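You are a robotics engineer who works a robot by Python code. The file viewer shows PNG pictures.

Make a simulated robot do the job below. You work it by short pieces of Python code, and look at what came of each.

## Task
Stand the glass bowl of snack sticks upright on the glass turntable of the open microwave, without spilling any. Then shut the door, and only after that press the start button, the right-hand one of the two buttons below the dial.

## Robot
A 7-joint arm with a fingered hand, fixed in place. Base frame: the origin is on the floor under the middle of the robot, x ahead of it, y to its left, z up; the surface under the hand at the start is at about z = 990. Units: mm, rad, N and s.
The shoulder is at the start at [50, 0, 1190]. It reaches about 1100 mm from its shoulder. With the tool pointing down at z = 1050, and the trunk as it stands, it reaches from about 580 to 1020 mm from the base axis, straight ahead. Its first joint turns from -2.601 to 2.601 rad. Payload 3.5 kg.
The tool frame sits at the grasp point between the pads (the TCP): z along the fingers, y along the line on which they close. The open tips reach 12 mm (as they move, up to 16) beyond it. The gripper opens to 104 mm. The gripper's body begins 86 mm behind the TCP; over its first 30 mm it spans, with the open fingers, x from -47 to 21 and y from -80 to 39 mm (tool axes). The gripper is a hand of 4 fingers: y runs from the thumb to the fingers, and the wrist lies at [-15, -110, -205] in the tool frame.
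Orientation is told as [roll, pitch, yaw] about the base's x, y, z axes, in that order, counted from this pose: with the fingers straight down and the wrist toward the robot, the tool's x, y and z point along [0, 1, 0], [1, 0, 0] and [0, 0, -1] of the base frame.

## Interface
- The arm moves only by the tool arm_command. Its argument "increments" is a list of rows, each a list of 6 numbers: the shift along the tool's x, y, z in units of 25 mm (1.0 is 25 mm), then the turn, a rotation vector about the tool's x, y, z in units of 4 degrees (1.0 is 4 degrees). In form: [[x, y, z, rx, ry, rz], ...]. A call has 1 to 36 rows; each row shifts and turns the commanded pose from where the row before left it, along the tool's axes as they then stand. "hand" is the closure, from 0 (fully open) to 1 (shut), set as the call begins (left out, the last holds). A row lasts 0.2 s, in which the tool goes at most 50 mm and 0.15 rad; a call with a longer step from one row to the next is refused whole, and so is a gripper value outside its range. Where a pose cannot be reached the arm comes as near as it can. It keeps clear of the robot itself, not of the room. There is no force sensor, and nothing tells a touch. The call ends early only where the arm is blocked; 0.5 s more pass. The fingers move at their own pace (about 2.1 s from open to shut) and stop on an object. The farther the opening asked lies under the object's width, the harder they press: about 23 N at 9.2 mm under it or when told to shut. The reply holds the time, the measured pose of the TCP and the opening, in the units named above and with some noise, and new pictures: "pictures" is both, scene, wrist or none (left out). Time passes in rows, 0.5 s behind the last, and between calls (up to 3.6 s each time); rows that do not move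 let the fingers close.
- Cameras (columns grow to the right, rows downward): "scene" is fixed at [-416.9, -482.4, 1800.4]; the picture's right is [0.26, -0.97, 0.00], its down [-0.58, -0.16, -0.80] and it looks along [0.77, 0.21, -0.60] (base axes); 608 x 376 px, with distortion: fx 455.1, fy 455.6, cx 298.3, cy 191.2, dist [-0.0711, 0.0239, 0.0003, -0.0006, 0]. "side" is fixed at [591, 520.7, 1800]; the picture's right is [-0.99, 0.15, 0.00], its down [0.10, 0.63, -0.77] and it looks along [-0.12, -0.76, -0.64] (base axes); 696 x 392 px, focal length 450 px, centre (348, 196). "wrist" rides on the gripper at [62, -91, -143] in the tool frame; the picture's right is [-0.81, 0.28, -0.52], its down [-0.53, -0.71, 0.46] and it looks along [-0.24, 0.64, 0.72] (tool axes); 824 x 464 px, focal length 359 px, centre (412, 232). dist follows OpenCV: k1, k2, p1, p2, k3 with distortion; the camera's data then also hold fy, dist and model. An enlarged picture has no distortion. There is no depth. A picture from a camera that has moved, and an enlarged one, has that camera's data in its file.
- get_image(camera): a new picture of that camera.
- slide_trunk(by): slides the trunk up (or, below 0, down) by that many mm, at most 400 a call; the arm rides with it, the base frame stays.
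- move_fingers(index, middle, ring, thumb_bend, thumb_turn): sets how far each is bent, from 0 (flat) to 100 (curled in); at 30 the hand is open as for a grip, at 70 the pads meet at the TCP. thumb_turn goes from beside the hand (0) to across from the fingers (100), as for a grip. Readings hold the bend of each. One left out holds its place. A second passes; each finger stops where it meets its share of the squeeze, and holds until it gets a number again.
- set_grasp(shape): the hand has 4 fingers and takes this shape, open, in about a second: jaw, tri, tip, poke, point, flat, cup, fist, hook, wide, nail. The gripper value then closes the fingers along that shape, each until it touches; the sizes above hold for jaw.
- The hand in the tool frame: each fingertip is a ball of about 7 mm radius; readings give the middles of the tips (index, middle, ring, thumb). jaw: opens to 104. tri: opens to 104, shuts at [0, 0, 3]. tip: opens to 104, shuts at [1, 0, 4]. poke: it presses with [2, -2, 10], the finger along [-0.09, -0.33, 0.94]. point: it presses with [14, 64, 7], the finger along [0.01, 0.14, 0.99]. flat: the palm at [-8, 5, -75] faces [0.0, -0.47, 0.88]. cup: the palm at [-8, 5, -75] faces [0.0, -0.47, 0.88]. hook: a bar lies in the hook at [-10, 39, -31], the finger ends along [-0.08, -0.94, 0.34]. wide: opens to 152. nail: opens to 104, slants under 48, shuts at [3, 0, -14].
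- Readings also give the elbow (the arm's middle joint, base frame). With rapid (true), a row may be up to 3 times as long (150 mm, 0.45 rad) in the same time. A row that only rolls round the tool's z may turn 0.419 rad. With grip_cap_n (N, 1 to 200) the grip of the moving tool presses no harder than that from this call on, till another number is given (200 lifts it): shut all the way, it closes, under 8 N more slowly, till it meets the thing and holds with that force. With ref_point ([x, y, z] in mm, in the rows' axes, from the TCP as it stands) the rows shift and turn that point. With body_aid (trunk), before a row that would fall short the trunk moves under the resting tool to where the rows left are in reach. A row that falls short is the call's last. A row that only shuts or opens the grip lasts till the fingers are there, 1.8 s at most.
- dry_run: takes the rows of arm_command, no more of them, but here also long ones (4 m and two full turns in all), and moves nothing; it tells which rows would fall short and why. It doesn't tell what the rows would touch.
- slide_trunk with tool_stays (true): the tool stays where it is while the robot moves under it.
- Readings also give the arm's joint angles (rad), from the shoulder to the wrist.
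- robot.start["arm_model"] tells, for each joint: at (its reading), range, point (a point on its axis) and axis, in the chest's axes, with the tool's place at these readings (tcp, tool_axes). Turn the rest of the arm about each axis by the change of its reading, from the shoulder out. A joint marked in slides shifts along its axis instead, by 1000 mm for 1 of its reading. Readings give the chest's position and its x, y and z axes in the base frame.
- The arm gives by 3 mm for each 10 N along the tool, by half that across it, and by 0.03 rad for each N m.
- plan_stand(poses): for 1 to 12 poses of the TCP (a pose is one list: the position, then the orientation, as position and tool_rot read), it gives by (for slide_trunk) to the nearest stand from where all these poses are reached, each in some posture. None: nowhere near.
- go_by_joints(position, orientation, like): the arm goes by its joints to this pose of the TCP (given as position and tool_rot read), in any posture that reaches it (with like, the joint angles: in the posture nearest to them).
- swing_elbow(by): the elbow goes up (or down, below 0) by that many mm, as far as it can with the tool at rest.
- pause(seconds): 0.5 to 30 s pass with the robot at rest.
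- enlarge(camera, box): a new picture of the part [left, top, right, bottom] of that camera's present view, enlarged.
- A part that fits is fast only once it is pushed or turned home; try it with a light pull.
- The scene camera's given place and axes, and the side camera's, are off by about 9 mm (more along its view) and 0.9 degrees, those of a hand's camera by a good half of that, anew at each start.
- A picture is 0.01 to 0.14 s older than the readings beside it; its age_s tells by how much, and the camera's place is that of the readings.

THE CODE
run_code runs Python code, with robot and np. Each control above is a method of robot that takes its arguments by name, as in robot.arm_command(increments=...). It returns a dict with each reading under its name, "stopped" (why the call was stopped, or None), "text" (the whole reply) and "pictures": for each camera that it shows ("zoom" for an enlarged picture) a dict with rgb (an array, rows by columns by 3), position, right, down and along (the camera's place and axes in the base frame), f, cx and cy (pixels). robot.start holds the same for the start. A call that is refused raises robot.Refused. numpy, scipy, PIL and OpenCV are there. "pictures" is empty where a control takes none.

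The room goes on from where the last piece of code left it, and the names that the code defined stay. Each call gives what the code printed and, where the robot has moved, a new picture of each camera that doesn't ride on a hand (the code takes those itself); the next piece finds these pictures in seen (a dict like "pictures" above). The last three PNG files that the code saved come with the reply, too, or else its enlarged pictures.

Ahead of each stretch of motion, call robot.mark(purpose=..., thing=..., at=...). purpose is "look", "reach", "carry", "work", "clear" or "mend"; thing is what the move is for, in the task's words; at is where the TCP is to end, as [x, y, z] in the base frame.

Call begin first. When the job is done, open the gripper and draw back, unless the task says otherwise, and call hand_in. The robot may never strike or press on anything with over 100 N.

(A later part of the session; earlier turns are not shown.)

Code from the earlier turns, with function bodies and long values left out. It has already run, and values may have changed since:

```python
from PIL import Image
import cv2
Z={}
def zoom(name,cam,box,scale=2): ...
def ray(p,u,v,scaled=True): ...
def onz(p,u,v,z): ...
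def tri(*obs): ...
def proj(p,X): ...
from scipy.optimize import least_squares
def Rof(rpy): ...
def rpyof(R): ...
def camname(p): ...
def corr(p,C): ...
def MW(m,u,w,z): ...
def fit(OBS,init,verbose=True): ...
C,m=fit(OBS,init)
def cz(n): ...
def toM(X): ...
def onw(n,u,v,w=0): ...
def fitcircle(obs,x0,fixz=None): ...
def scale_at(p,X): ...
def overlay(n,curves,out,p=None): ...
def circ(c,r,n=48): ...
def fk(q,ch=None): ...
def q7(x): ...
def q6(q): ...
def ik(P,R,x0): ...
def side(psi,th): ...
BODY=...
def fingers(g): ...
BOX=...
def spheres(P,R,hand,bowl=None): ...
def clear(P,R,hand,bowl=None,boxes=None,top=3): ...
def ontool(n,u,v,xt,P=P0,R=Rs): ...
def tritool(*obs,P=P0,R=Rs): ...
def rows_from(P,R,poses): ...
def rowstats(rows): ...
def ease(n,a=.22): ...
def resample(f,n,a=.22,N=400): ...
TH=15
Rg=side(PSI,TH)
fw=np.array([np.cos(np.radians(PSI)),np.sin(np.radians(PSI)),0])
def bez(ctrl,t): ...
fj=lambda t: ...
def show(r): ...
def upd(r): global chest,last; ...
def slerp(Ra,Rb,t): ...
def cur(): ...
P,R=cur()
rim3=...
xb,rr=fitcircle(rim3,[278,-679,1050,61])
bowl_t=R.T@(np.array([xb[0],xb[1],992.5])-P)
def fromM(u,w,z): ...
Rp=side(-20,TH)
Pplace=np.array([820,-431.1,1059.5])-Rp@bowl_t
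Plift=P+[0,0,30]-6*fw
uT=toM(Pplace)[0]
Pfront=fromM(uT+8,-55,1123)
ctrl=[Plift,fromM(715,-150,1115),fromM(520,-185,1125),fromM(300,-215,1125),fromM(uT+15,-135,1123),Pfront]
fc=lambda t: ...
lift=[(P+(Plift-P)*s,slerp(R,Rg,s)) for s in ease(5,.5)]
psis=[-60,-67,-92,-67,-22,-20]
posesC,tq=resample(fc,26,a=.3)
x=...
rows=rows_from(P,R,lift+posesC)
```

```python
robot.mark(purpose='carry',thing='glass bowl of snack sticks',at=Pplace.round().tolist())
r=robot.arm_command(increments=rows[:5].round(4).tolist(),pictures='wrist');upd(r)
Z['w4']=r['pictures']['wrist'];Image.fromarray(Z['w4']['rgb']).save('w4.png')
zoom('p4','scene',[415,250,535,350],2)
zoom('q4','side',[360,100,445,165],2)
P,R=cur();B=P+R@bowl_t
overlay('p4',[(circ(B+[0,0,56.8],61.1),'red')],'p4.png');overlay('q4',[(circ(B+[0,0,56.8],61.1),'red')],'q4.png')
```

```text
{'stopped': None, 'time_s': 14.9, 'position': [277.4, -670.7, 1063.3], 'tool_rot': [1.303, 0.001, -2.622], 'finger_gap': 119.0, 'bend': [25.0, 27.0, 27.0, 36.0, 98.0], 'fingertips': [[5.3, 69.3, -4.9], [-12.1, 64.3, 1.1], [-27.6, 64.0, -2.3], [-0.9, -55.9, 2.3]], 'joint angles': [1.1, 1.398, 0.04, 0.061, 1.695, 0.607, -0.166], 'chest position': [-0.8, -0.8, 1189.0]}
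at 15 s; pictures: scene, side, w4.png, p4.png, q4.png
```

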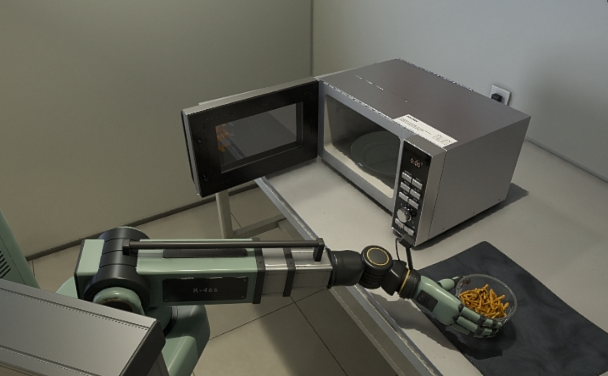

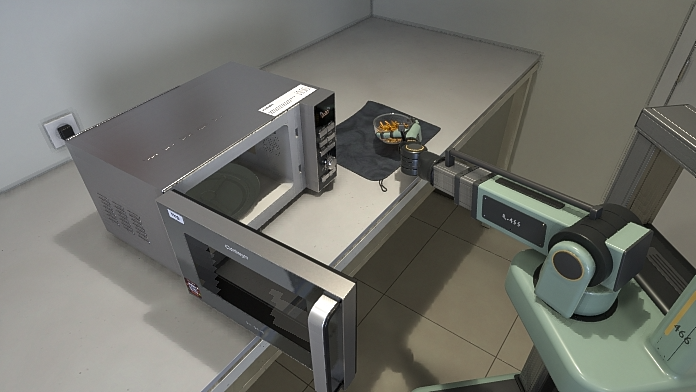

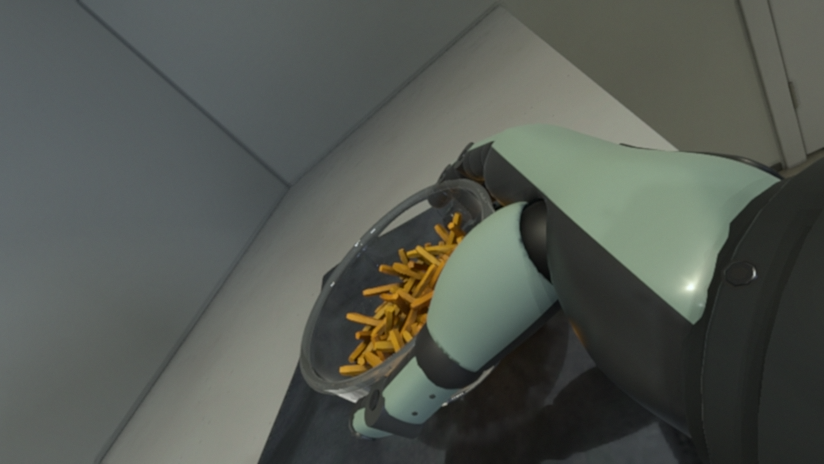

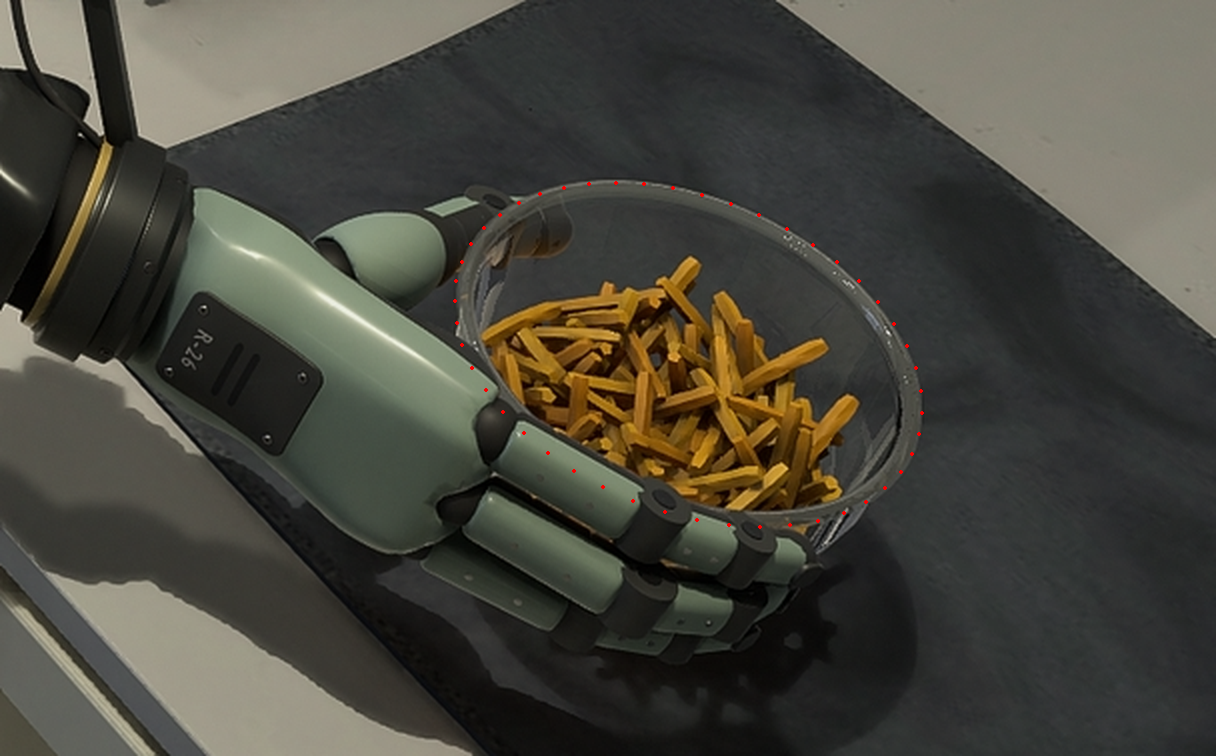

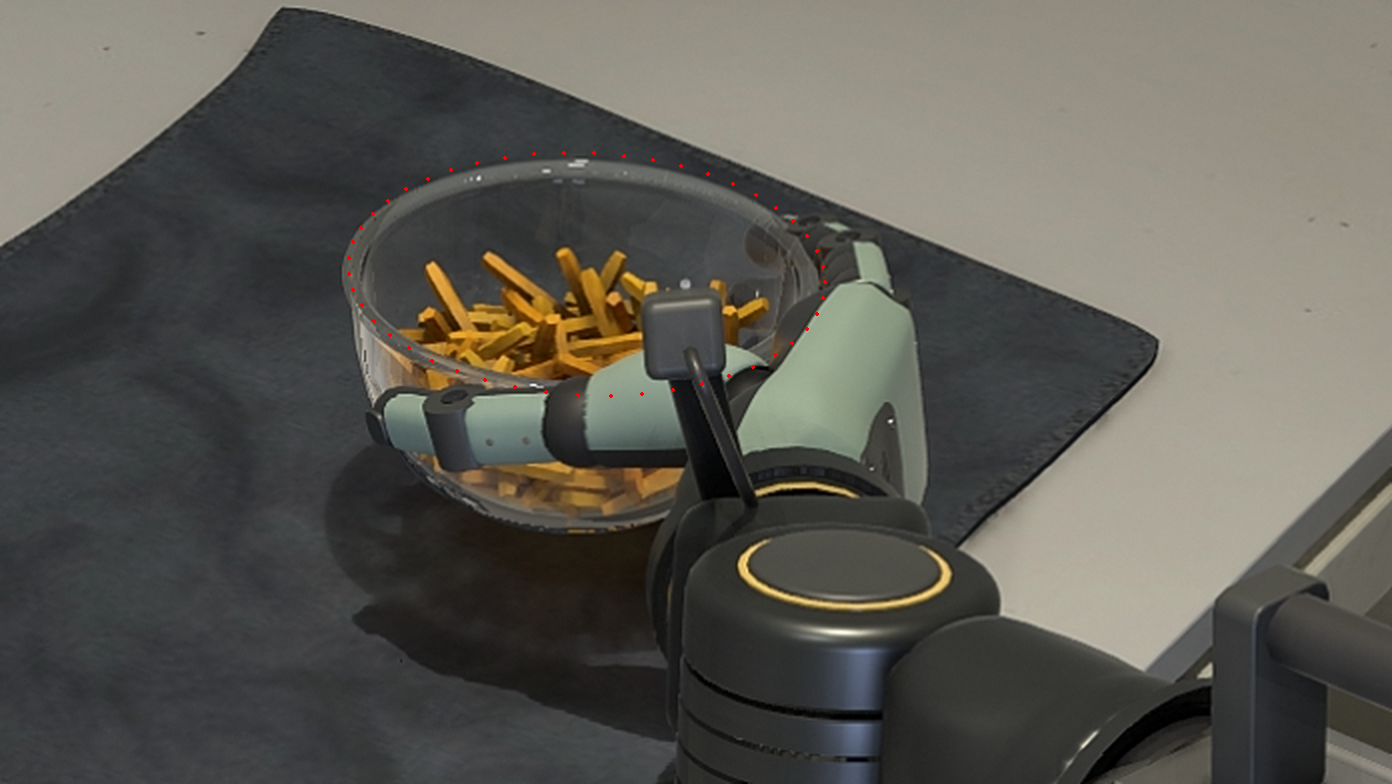

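```python
P,R=cur()
rows=rows_from(P,R,posesC);print(rowstats(rows))
r=robot.arm_command(increments=rows.round(4).tolist(),pictures='wrist');upd(r);print('err',np.array(r['position'])-Pfront)
Z['w5']=r['pictures']['wrist'];Image.fromarray(Z['w5']['rgb']).save('w5.png')
zoom('p5','scene',[270,110,410,230],2)
zoom('q5','side',[200,140,360,260],2)
P,R=cur();B=P+R@bowl_t
overlay('p5',[(circ(B+[0,0,56.8],61.1),'red')],'p5.png');overlay('q5',[(circ(B+[0,0,56.8],61.1),'red')],'q5.png')
```

```text
n=26 maxstep 36.8 mm 0.086 rad
{'stopped': None, 'time_s': 20.6, 'position': [664.4, -296.7, 1121.2], 'tool_rot': [1.308, -0.004, -1.921], 'finger_gap': 117.3, 'bend': [25.0, 28.0, 29.0, 38.0, 98.0], 'fingertips': [[5.5, 67.9, -3.9], [-11.8, 64.1, 0.7], [-27.3, 62.4, -1.9], [0.2, -56.3, 2.1]], 'joint angles': [0.258, 1.508, 0.031, 0.049, 1.806, 0.761, -0.293], 'chest position': [-0.8, 0.5, 1189.9]}
err [ 0.57751352 -0.37435972 -1.8       ]
at 21 s; pictures: scene, side, w5.png, p5.png, q5.png
```

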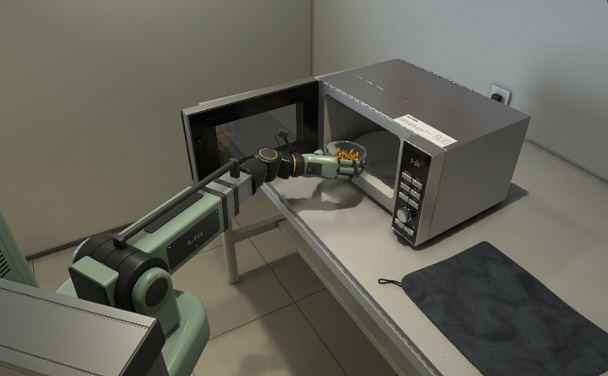

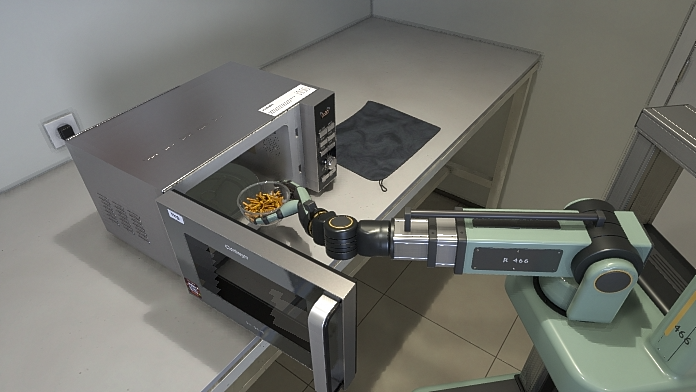

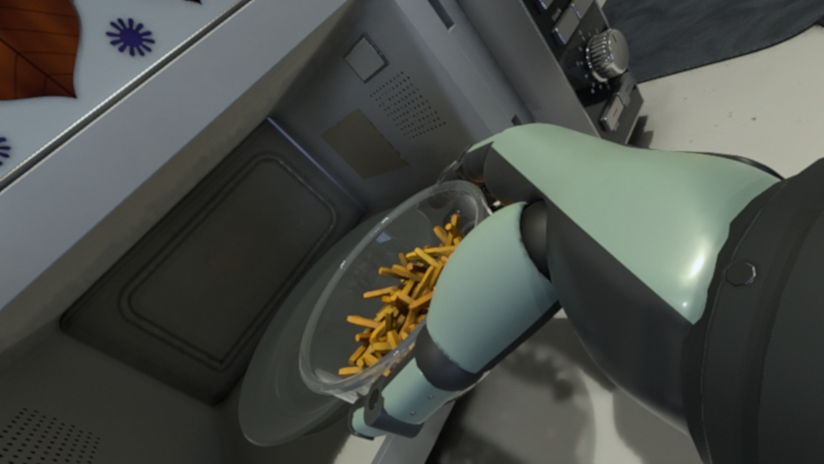

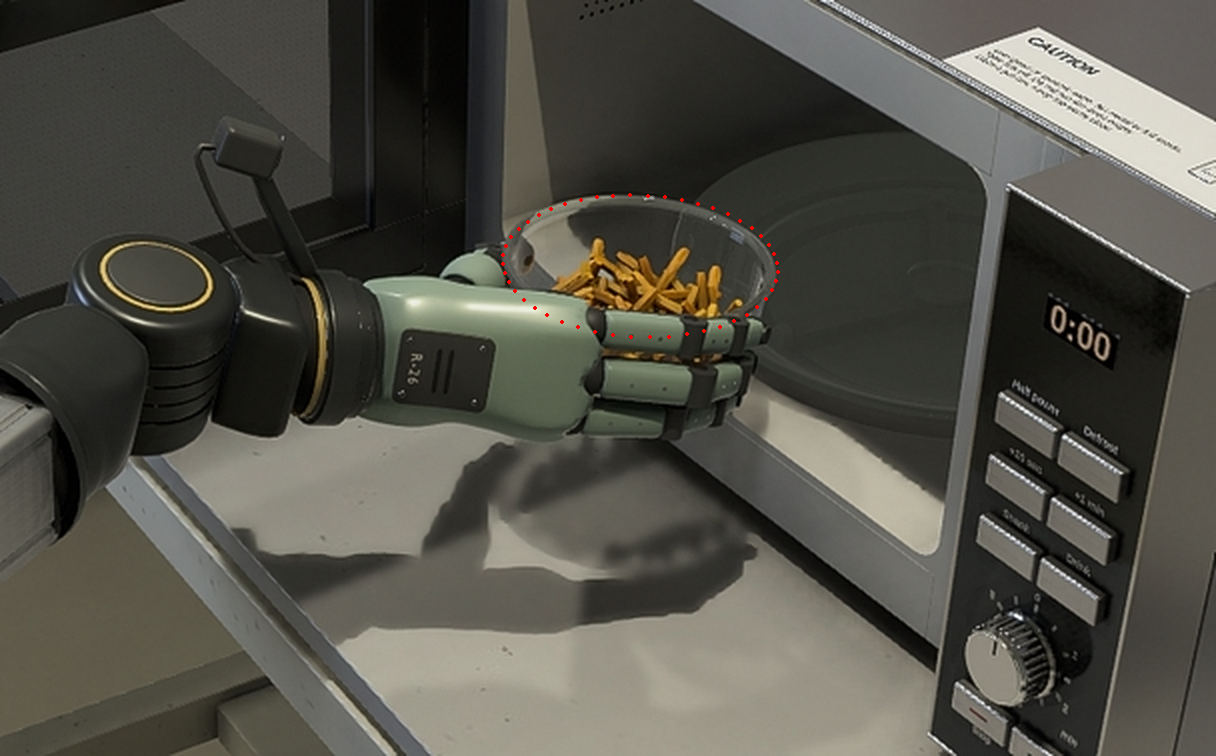

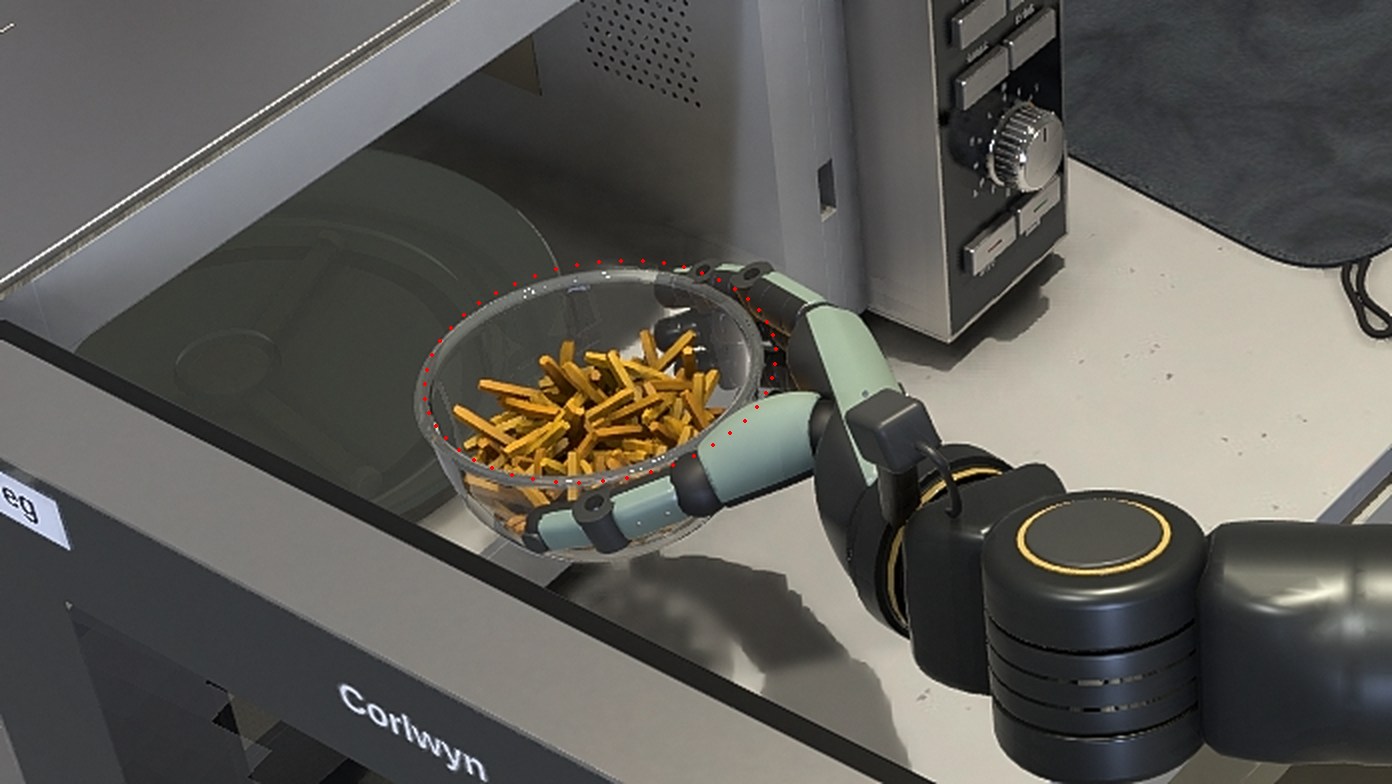

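```python
def fitrim(obs,c0,rad=61.1):
    def res(x):
        n=np.array([x[3],x[4],1]);n/=np.linalg.norm(n);out=[]
        for nm,u,v in obs:
            o,d=ray(cz(nm),u,v);X=o+d*((x[:3]-o)@n)/(d@n);out.append(np.linalg.norm(X-x[:3])-rad)
        return out
    o=least_squares(res,np.r_[c0,0,0]);return o.x,o.fun.round(1)
rim5=[('p5',504,256),('p5',530,216),('p5',580,198),('p5',640,196),('p5',700,207),('p5',750,232),('p5',776,270),('p5',762,305),
('q5',415,400),('q5',435,345),('q5',490,300),('q5',560,274),('q5',630,267),('q5',745,310),('q5',764,355),('q5',440,455),('q5',500,481),('q5',570,487),('q5',650,474)]
x5,rr=fitrim(rim5,B+[0,0,56.8]);print(x5,rr,x5[:3]-(B+[0,0,56.8]))
n=np.array([x5[3],x5[4],1]);bowl_t=R.T@(x5[:3]-56.8*n-P);print(bowl_t)
Pplace=np.array([820,-431.1,1059.0])-Rp@bowl_t;print('place',Pplace,toM(Pplace))
uT,wT,zT=toM(Pplace)
ctrl=[P,fromM(uT+2,50,1123),fromM(uT,wT-5,1124),fromM(uT,wT,1118),fromM(uT,wT,zT+4)]
posesI,tq=resample(lambda t:(bez(ctrl,t),slerp(R,Rp,t)),14,a=.45)
for p,r_ in posesI: print(toM(p).round(),clear(p,r_,fingers(122),bowl_t,top=4))
rows=rows_from(P,R,posesI);print(rowstats(rows))
```

```text
[ 668.75771386 -302.53519734 1135.87801975    0.02369973   -0.01878862] [-0.7  0.7  1.3 -0.1 -0.7 -1.2 -0.1  1.6 -0.2 -0.   0.4  0.8  1.   0.2 -0.2  1.2  0.2 -0.   1. ] [ 3.9977492   1.02970158 -1.56099422]
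[-39.52897371   3.27684788  15.2573633 ]
place [ 816.885901   -426.47941198 1101.1309528 ] [ 196.98117481  145.86479537 1101.1309528 ]
[ 201.  -52. 1121.] [(27, 'ttrim', 'base'), (38, 'mw_bot', 'base'), (51, 'tt', 'base'), (87, 'table', 'base')]
[ 201.  -44. 1121.] [(21, 'ttrim', 'base'), (37, 'mw_bot', 'base'), (44, 'tt', 'base'), (87, 'table', 'base')]
[ 201.  -31. 1122.] [(13, 'ttrim', 'base'), (33, 'tt', 'base'), (37, 'mw_bot', 'base'), (84, 'mw_right', 'f4')]
[ 201.  -14. 1122.] [(13, 'ttrim', 'base'), (22, 'tt', 'base'), (38, 'mw_bot', 'base'), (78, 'mw_right', 'f7')]
[ 200.    6. 1122.] [(13, 'ttrim', 'base'), (20, 'tt', 'base'), (38, 'mw_bot', 'base'), (75, 'mw_right', 'f7')]
[ 200.   27. 1122.] [(13, 'ttrim', 'base'), (20, 'tt', 'base'), (38, 'mw_bot', 'base'), (75, 'mw_right', 'f7')]
[ 199.   49. 1122.] [(13, 'ttrim', 'base'), (20, 'tt', 'base'), (38, 'mw_bot', 'base'), (71, 'mw_top', 'h0')]
[ 199.   71. 1122.] [(13, 'ttrim', 'base'), (20, 'tt', 'base'), (38, 'mw_bot', 'base'), (69, 'mw_top', 'h0')]
[ 198.   93. 1122.] [(20, 'tt', 'base'), (23, 'ttrim', 'base'), (38, 'mw_bot', 'base'), (58, 'mw_top', 'h6')]
[ 198.  113. 1121.] [(18, 'tt', 'base'), (28, 'ttrim', 'h1'), (36, 'mw_bot', 'base'), (39, 'mw_top', 'h6')]
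[ 197.  129. 1118.] [(16, 'tt', 'base'), (24, 'mw_top', 'h6'), (27, 'ttrim', 'h1'), (34, 'mw_bot', 'base')]
[ 197.  142. 1114.] [(12, 'tt', 'base'), (16, 'mw_top', 'h6'), (28, 'ttrim', 'h1'), (30, 'mw_bot', 'base')]
[ 197.  146. 1108.] [(6, 'tt', 'base'), (18, 'mw_top', 'h6'), (21, 'ttrim', 'h2'), (24, 'mw_bot', 'base')]
[ 197.  146. 1105.] [(3, 'tt', 'base'), (19, 'ttrim', 'h2'), (20, 'mw_top', 'h6'), (21, 'mw_bot', 'base')]
n=14 maxstep 22.0 mm 0.001 rad
at 21 s; pictures: none, as the robot has not moved
```

```python
ctrl=[P,fromM(uT+2,50,1123),fromM(uT,wT-5,1125),fromM(uT,wT,1118),fromM(uT,wT,zT)]
posesI,tq=resample(lambda t:(bez(ctrl,t),slerp(R,Rp,t)),15,a=.5)
rows=rows_from(P,R,posesI);print(rowstats(rows))
robot.mark(purpose='carry',thing='glass bowl of snack sticks',at=Pplace.round().tolist())
r=robot.arm_command(increments=rows.round(4).tolist(),pictures='wrist');upd(r);print('err',np.array(r['position'])-Pplace)
Z['w6']=r['pictures']['wrist'];Image.fromarray(Z['w6']['rgb']).save('w6.png')
zoom('p6','scene',[315,105,415,190],2)
zoom('q6','side',[180,140,300,240],2)
```

```text
n=15 maxstep 22.0 mm 0.001 rad
{'stopped': None, 'time_s': 24.0, 'position': [816.9, -427.3, 1101.6], 'tool_rot': [1.309, -0.006, -1.921], 'finger_gap': 117.1, 'bend': [25.0, 27.0, 29.0, 36.0, 98.0], 'fingertips': [[6.1, 69.3, -5.6], [-11.1, 63.4, 1.6], [-27.3, 62.4, -1.9], [0.2, -56.3, 2.1]], 'joint angles': [0.389, 1.496, 0.126, 0.143, 1.817, 0.63, -0.319], 'chest position': [-0.7, 0.4, 1190.0]}
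err [ 0.014099   -0.82058802  0.4690472 ]
at 24 s; pictures: scene, side, w6.png, p6.png, q6.png
```

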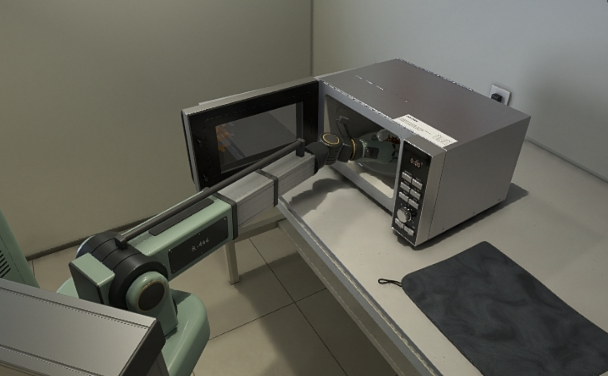

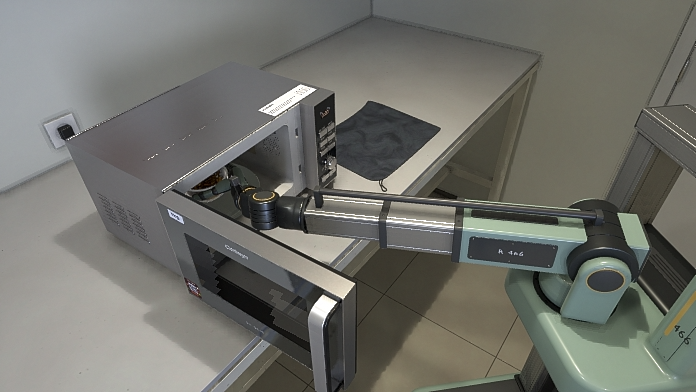

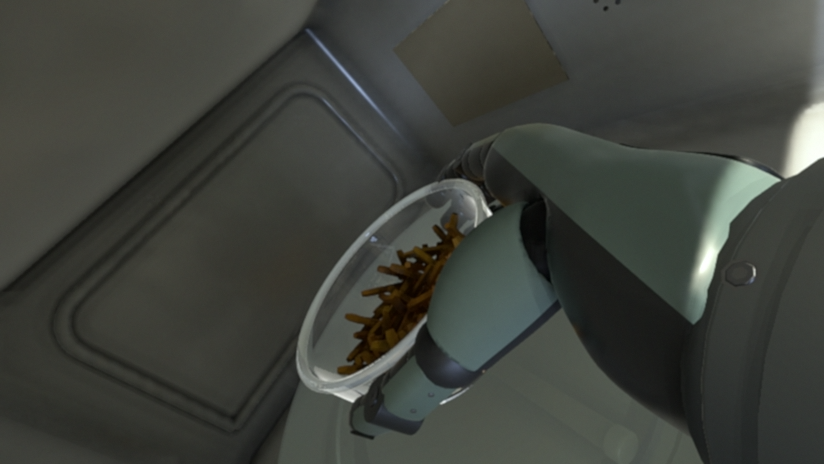

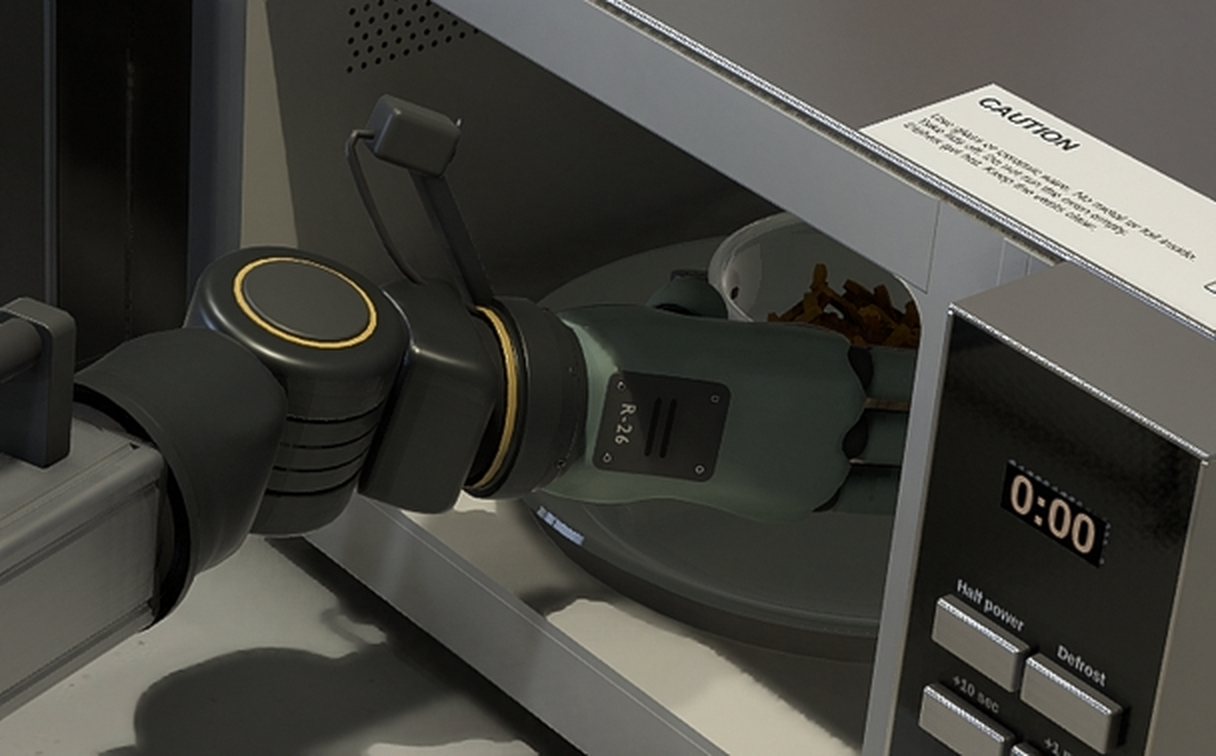

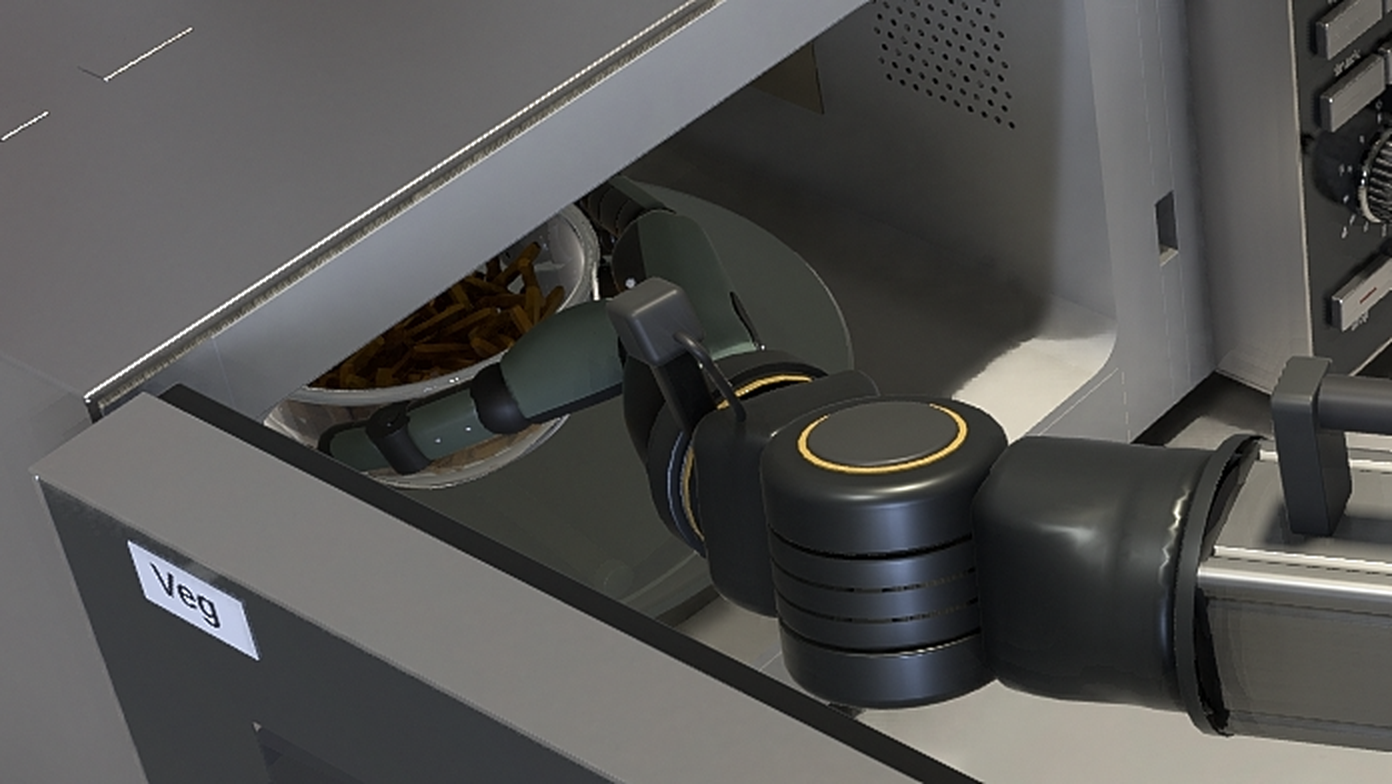

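```python
P,R=cur()
rows=rows_from(P,R,[(P-[0,0,1.8],R),(P-[0,0,3],R)])
r=robot.arm_command(increments=rows.round(4).tolist(),pictures='wrist');upd(r)
Z['w7']=r['pictures']['wrist']
def crop(n,b=(280,160,520,440),s=3): 
    im=Image.fromarray(Z[n]['rgb']).crop(b);return np.array(im.resize((im.width*s,im.height*s),Image.LANCZOS))
im=np.hstack([crop('w6'),crop('w7')]).copy()
for k in range(0,840,60): im[k,::4]=[255,0,0]
for k in range(0,1440,60): im[::4,k]=[255,0,0]
Image.fromarray(im).save('cmp.png')
def shift(a,b,box):
    A=cv2.cvtColor(Z[a]['rgb'],cv2.COLOR_RGB2GRAY).astype(np.float32);B_=cv2.cvtColor(Z[b]['rgb'],cv2.COLOR_RGB2GRAY).astype(np.float32)
    l,t,r_,bt=box;up=lambda I:cv2.resize(I,None,fx=4,fy=4,interpolation=cv2.INTER_CUBIC)
    M=cv2.matchTemplate(up(B_[t-10:bt+10,l-10:r_+10]),up(A[t:bt,l:r_]),cv2.TM_CCOEFF_NORMED);_,mx,_,loc=cv2.minMaxLoc(M);return (np.array(loc)-40)/4,round(mx,2)
for a_,b_ in [('w3','w4'),('w4','w5'),('w5','w6'),('w6','w7')]: print(a_,b_,'sticks',shift(a_,b_,(340,260,410,350)),'rim',shift(a_,b_,(292,350,335,398)))
print('wall',shift('w6','w7',(385,25,440,80)))
zoom('q7','side',[180,140,300,240],2)
```

```text
{'stopped': None, 'time_s': 24.5, 'position': [817.3, -426.4, 1098.7], 'tool_rot': [1.31, -0.006, -1.921], 'finger_gap': 117.1, 'bend': [25.0, 27.0, 29.0, 36.0, 97.0], 'fingertips': [[6.1, 69.3, -5.6], [-9.7, 64.2, 1.1], [-27.3, 62.4, -1.9], [0.2, -56.3, 2.1]], 'joint angles': [0.389, 1.492, 0.126, 0.141, 1.812, 0.63, -0.314], 'chest position': [-0.8, 0.5, 1190.0]}
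w3 w4 sticks (array([1.  , 1.75]), 0.97) rim (array([5.5, 3. ]), 0.64)
w4 w5 sticks (array([-0.75,  2.25]), 0.9) rim (array([7., 4.]), 0.45)
w5 w6 sticks (array([8.  , 9.75]), -0.0) rim (array([-2.  , -1.75]), 0.93)
w6 w7 sticks (array([-1.5, -1. ]), 0.97) rim (array([-2. , -1.5]), 0.99)
wall (array([-2., -1.]), 0.94)
at 25 s; pictures: scene, side, cmp.png, q7.png
```

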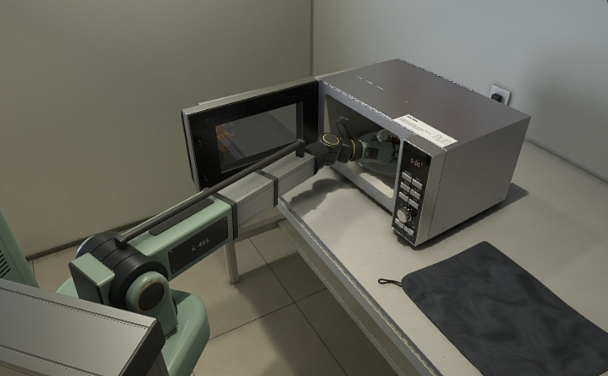

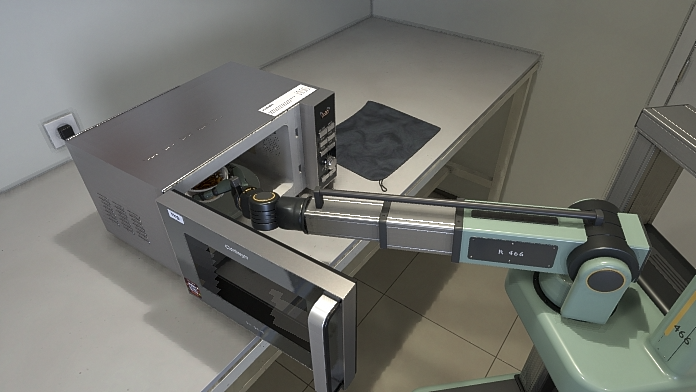

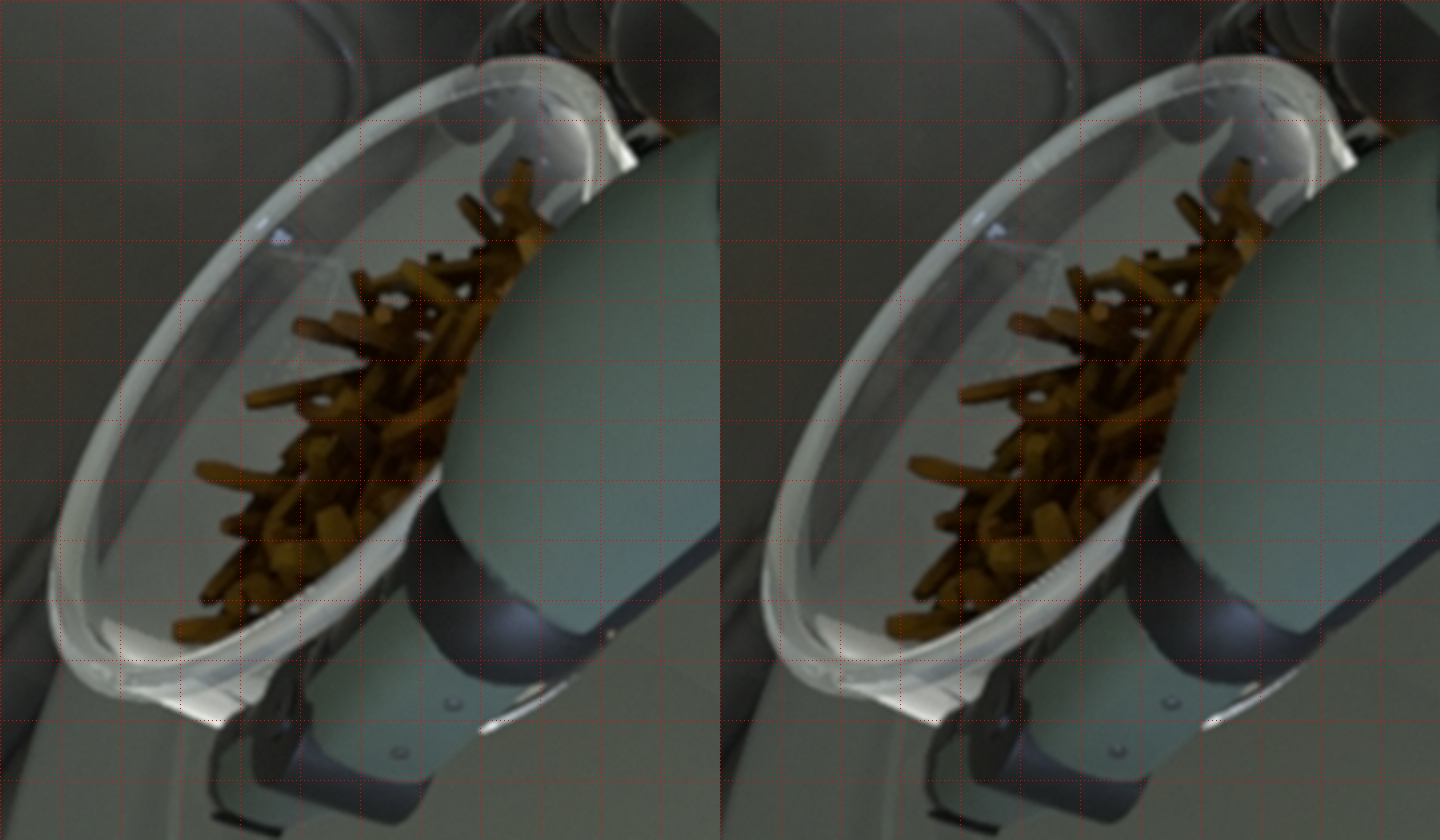

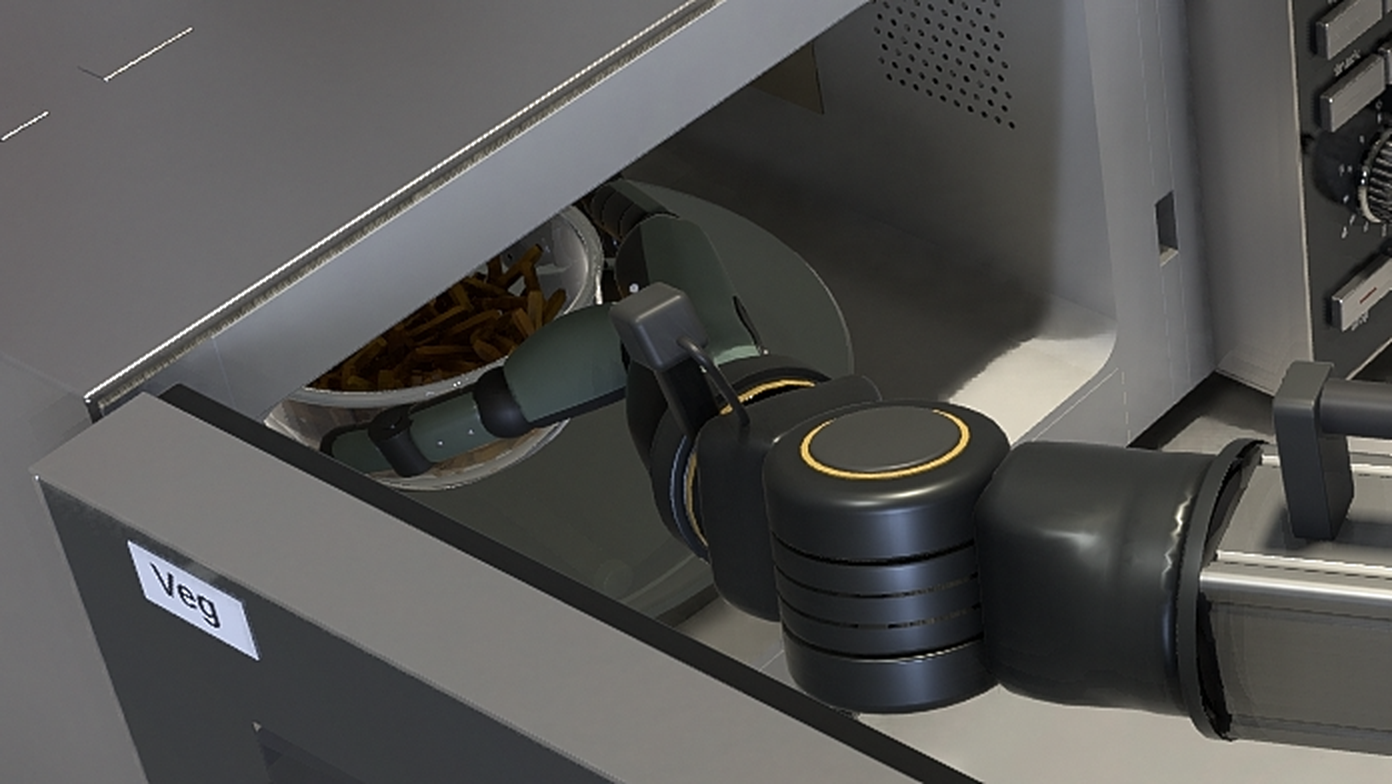

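```python
zoom('r','scene',[165,90,285,205],2)
def onu(n,u,v,uu):
    o,d=ray(cz(n),u,v);o2=toM(o);d2=toM(o+d)-o2;return (o2+d2*(uu-o2[0])/d2[0]).round(1)
print('handle foot',onu('c',889,437,-26),onu('c',938,462,-26),'window top',onu('c',395,222,-26),'window bottom',onu('c',458,412,-26))
for uu in (-55,-65,-75): print(uu,onu('c',832,520,uu),onu('c',883,560,uu),onu('c',855,784,uu),onu('c',898,784,uu))
HG=np.array([5.,-12.])
def doorM(X,al):  # M coords -> closed-door coords
    a=np.radians(al);d=X[...,:2]-HG;e1=np.array([np.cos(a),-np.sin(a)]);e2=np.array([np.sin(a),np.cos(a)])
    return np.stack([d@e1+HG[0],d@e2+HG[1],X[...,2]],-1)
DB={'door':((0,411),(-44,0),(1003,1272)),'handle':((365,405),(-90,-44),(1012,1264))}
FIX={k:v for k,v in BOX.items() if k not in('door','handle')}
WIDE=[((6,81.5,-13.5),7.5),((-11,82.3,-12.8),7.5),((-27.6,83.7,-17.3),7.5),((8,78,-30),9),((-11,87,-31),9),((-29,83,-34),9),((10,65,-53),10.5),((-11,76,-59),10.5),((-32,68,-58),10.5),
((14,32,-80),12),((-11,40,-83),12),((-35,35,-85),12),((-1,-84,-16),9),((2,-66,-29),10),((4,-44,-56),13)]
def boxd(X,rr,bx):
    bx=np.array(bx,float);dd=np.maximum(bx[:,0]-X,X-bx[:,1]);return np.linalg.norm(np.maximum(dd,0),axis=1)+np.minimum(dd.max(1),0)-rr
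def clear2(P,R,hand,al,skip=(),top=3,bowl=True):
    L=spheres(P,R,hand);X=toM(np.array([l[0] for l in L]));rr=np.array([l[1] for l in L]);out=[]
    for k,bx in list(FIX.items())+list(DB.items()):
        d=boxd(doorM(X,al) if k in DB else X,rr,bx)
        if k=='door': d=np.where([l[2] in skip for l in L],999,d)
        i=d.argmin();out.append((round(float(d[i])),k,L[i][2]))
    if bowl:
        dr=np.linalg.norm(X[:,:2]-[198.4,151.3],axis=1)-61;dz=X[:,2]-1117;d=np.hypot(np.maximum(dr,0),np.maximum(dz,0))-rr;i=d.argmin();out.append((round(float(d[i])),'bowl',L[i][2]))
    return sorted(out)[:top]
def pushpose(al,psi,th,rho,z,gap=0):
    R=side(psi,th);a=np.radians(al);U=fromM(1,0,0)-fromM(0,0,0);Wv=fromM(0,1,0)-fromM(0,0,0)
    e1=np.cos(a)*U-np.sin(a)*Wv;n=np.sin(a)*U+np.cos(a)*Wv
    ext=max((R@np.array(c))@n+r_ for c,r_ in WIDE[:9]);tip=R@np.array(WIDE[1][0])
    P=fromM(HG[0],HG[1],z-tip[2])+e1*(rho-tip@e1)+n*(-32-ext-gap)
    return P,R
SK=['f%d'%i for i in range(9)]
x=np.array([-.2,1.9,.2,2.3,1.7,-.5])
for al,psi,th in [(90,-25,50),(75,-25,48),(60,-25,45),(45,-25,40),(30,-22,33),(15,-19,26),(0,-16,20)]:
    p,r_=pushpose(al,psi,th,270,1228);x=ik(p,r_,x);print(al,toM(p).round(),x.round(2),clear2(p,r_,WIDE,al,SK))
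```

```text
handle foot [ -26.  -385.8 1263.3] [ -26.  -410.4 1264. ] window top [ -26.   -71.7 1222.5] window bottom [ -26.   -72.4 1070.2]
-55 [ -55.  -375.6 1232.1] [ -55.  -401.4 1224. ] [ -55.  -373.  1004.5] [ -55.  -401.2 1034.6]
-65 [ -65.  -384.5 1250.7] [ -65.  -409.5 1243. ] [ -65.  -382.  1030.7] [ -65.  -409.2 1059.8]
-75 [ -75.  -393.4 1269.4] [ -75.  -417.5 1261.9] [ -75.  -391.  1056.9] [ -75.  -417.3 1085. ]
90 [-128. -290. 1225.] [-0.43  1.85  0.26  2.19  1.87 -0.75] [(3, 'handle', 'f11'), (32, 'door', 'f11'), (227, 'table', 'f2')]
75 [ -53. -292. 1226.] [-0.39  1.88  0.19  2.16  1.83 -0.78] [(14, 'handle', 'f11'), (44, 'door', 'f10'), (227, 'table', 'f2')]
60 [  19. -275. 1227.] [-0.31  1.9   0.13  2.15  1.75 -0.82] [(32, 'handle', 'f11'), (51, 'door', 'f10'), (223, 'table', 'f2')]
45 [  81. -241. 1228.] [-0.19  1.9   0.09  2.13  1.6  -0.83] [(44, 'handle', 'f8'), (62, 'door', 'f10'), (217, 'mw_top', 'f0')]
30 [ 133. -198. 1230.] [-0.04  1.88  0.05  2.14  1.36 -0.84] [(52, 'handle', 'f8'), (68, 'door', 'f9'), (170, 'mw_top', 'f0')]
15 [ 172. -141. 1232.] [ 0.12  1.84  0.04  2.16  1.09 -0.82] [(59, 'handle', 'f7'), (71, 'door', 'f9'), (111, 'mw_top', 'f0')]
0 [ 194.  -77. 1234.] [ 0.25  1.78  0.07  2.17  0.85 -0.79] [(44, 'mw_top', 'f0'), (67, 'handle', 'f7'), (71, 'door', 'f9')]
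at 25 s; pictures: r.png
```

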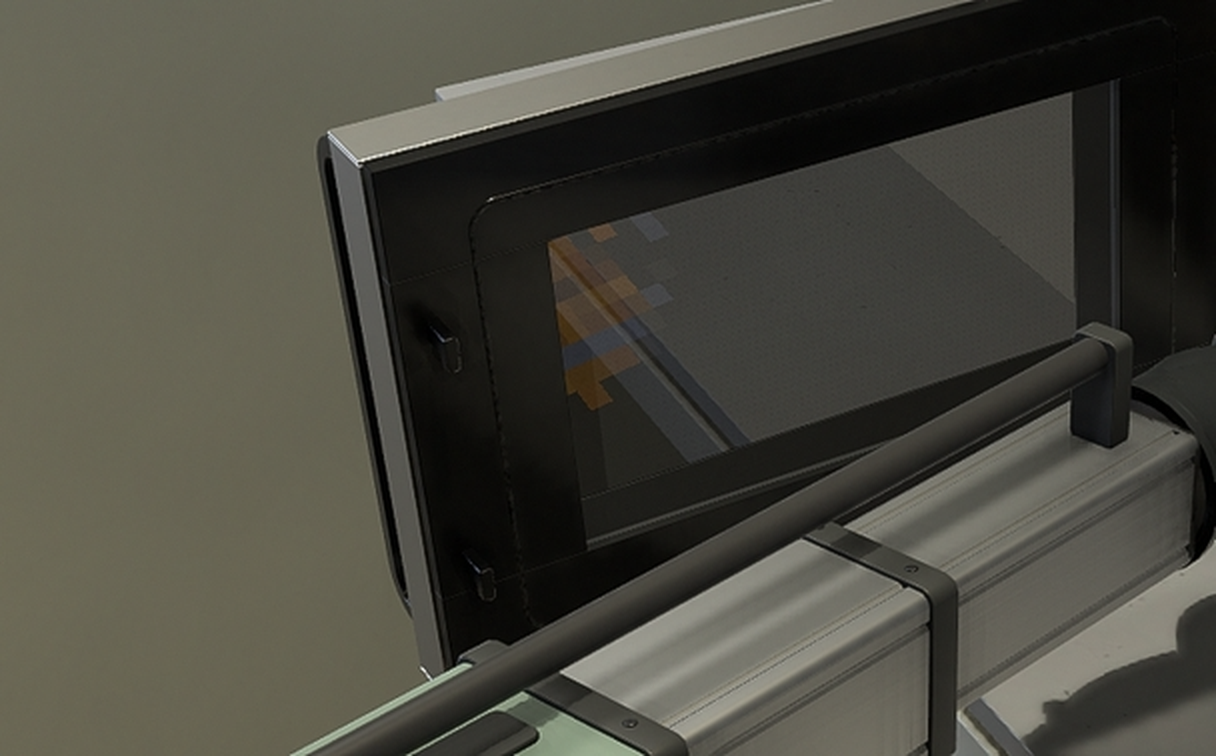

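```python
DB['handle']=((375,406),(-86,-44),(1012,1264))
P,R=cur();u0,w0,z0=toM(P)
Pout=fromM(u0-12,-75,1135)
ctrl=[P,fromM(u0+4,w0-60,z0+6),fromM(u0,0,1115),Pout]
posesO,tq=resample(lambda t:(bez(ctrl,t),slerp(R,side(-21,17),t)),10,a=.4)
for p,r_ in posesO: print(toM(p).round(),clear2(p,r_,WIDE,90,top=4))
rows=rows_from(P,R,posesO);print(rowstats(rows))
robot.mark(purpose='clear',thing='glass bowl of snack sticks',at=Pout.round().tolist())
r=robot.arm_command(increments=[[0]*6],hand=0,pictures='wrist');upd(r)
Image.fromarray(r['pictures']['wrist']['rgb']).save('w8.png')
if r['finger_gap']>145:
    r=robot.arm_command(increments=rows.round(4).tolist(),pictures='wrist');upd(r)
    Image.fromarray(r['pictures']['wrist']['rgb']).save('w9.png')
    zoom('q9','side',[180,140,300,240],2)
    overlay('q9',[(circ([820,-431.1,1059+56.8],61.1),'red')],'q9.png')
```

```text
[ 197.  140. 1099.] [(6, 'bowl', 'h0'), (10, 'tt', 'f2'), (13, 'ttrim', 'h2'), (28, 'mw_bot', 'f2')]
[ 198.  123. 1101.] [(10, 'ttrim', 'h1'), (11, 'bowl', 'f0'), (12, 'tt', 'f2'), (30, 'mw_bot', 'f2')]
[ 198.   97. 1104.] [(13, 'ttrim', 'h1'), (15, 'tt', 'f2'), (19, 'bowl', 'f0'), (33, 'mw_bot', 'f2')]
[ 198.   66. 1108.] [(16, 'ttrim', 'f8'), (19, 'tt', 'f2'), (35, 'bowl', 'f0'), (37, 'mw_bot', 'f2')]
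[ 196.   35. 1113.] [(17, 'ttrim', 'f2'), (24, 'tt', 'f2'), (42, 'mw_bot', 'f2'), (57, 'bowl', 'f0')]
[ 194.    4. 1118.] [(23, 'ttrim', 'f2'), (39, 'tt', 'f2'), (47, 'mw_bot', 'f2'), (66, 'mw_right', 'f4')]
[ 191.  -27. 1124.] [(43, 'ttrim', 'f2'), (56, 'mw_bot', 'f2'), (66, 'tt', 'f2'), (73, 'mw_right', 'f4')]
[ 188.  -52. 1129.] [(67, 'ttrim', 'f2'), (73, 'mw_bot', 'f2'), (87, 'mw_right', 'f4'), (89, 'door', 'f12')]
[ 186.  -69. 1133.] [(84, 'ttrim', 'f2'), (86, 'mw_bot', 'f2'), (87, 'door', 'f12'), (99, 'mw_right', 'f4')]
[ 185.  -75. 1135.] [(86, 'door', 'f12'), (90, 'ttrim', 'f2'), (92, 'mw_bot', 'f2'), (103, 'mw_top', 'f0')]
n=10 maxstep 31.6 mm 0.006 rad
{'stopped': None, 'time_s': 26.2, 'position': [816.4, -426.8, 1098.6], 'tool_rot': [1.308, -0.005, -1.921], 'finger_gap': 151.8, 'bend': [15.0, 16.0, 13.0, 0.0, 100.0], 'fingertips': [[6.7, 82.2, -14.6], [-9.7, 82.9, -13.8], [-28.4, 83.1, -17.0], [-0.6, -83.1, -15.2]], 'joint angles': [0.391, 1.491, 0.126, 0.141, 1.813, 0.63, -0.314], 'chest position': [-0.7, 0.4, 1190.0]}
{'stopped': None, 'time_s': 28.7, 'position': [659.9, -270.3, 1134.0], 'tool_rot': [1.274, 0.006, -1.934], 'finger_gap': 151.8, 'bend': [15.0, 16.0, 13.0, 0.0, 100.0], 'fingertips': [[6.7, 82.2, -14.6], [-9.7, 82.9, -13.8], [-27.7, 84.0, -17.3], [-0.6, -83.1, -15.2]], 'joint angles': [0.204, 1.552, 0.028, 0.044, 1.873, 0.845, -0.368], 'chest position': [-1.0, 0.6, 1190.0]}
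at 29 s; pictures: scene, side, w8.png, w9.png, q9.png
```

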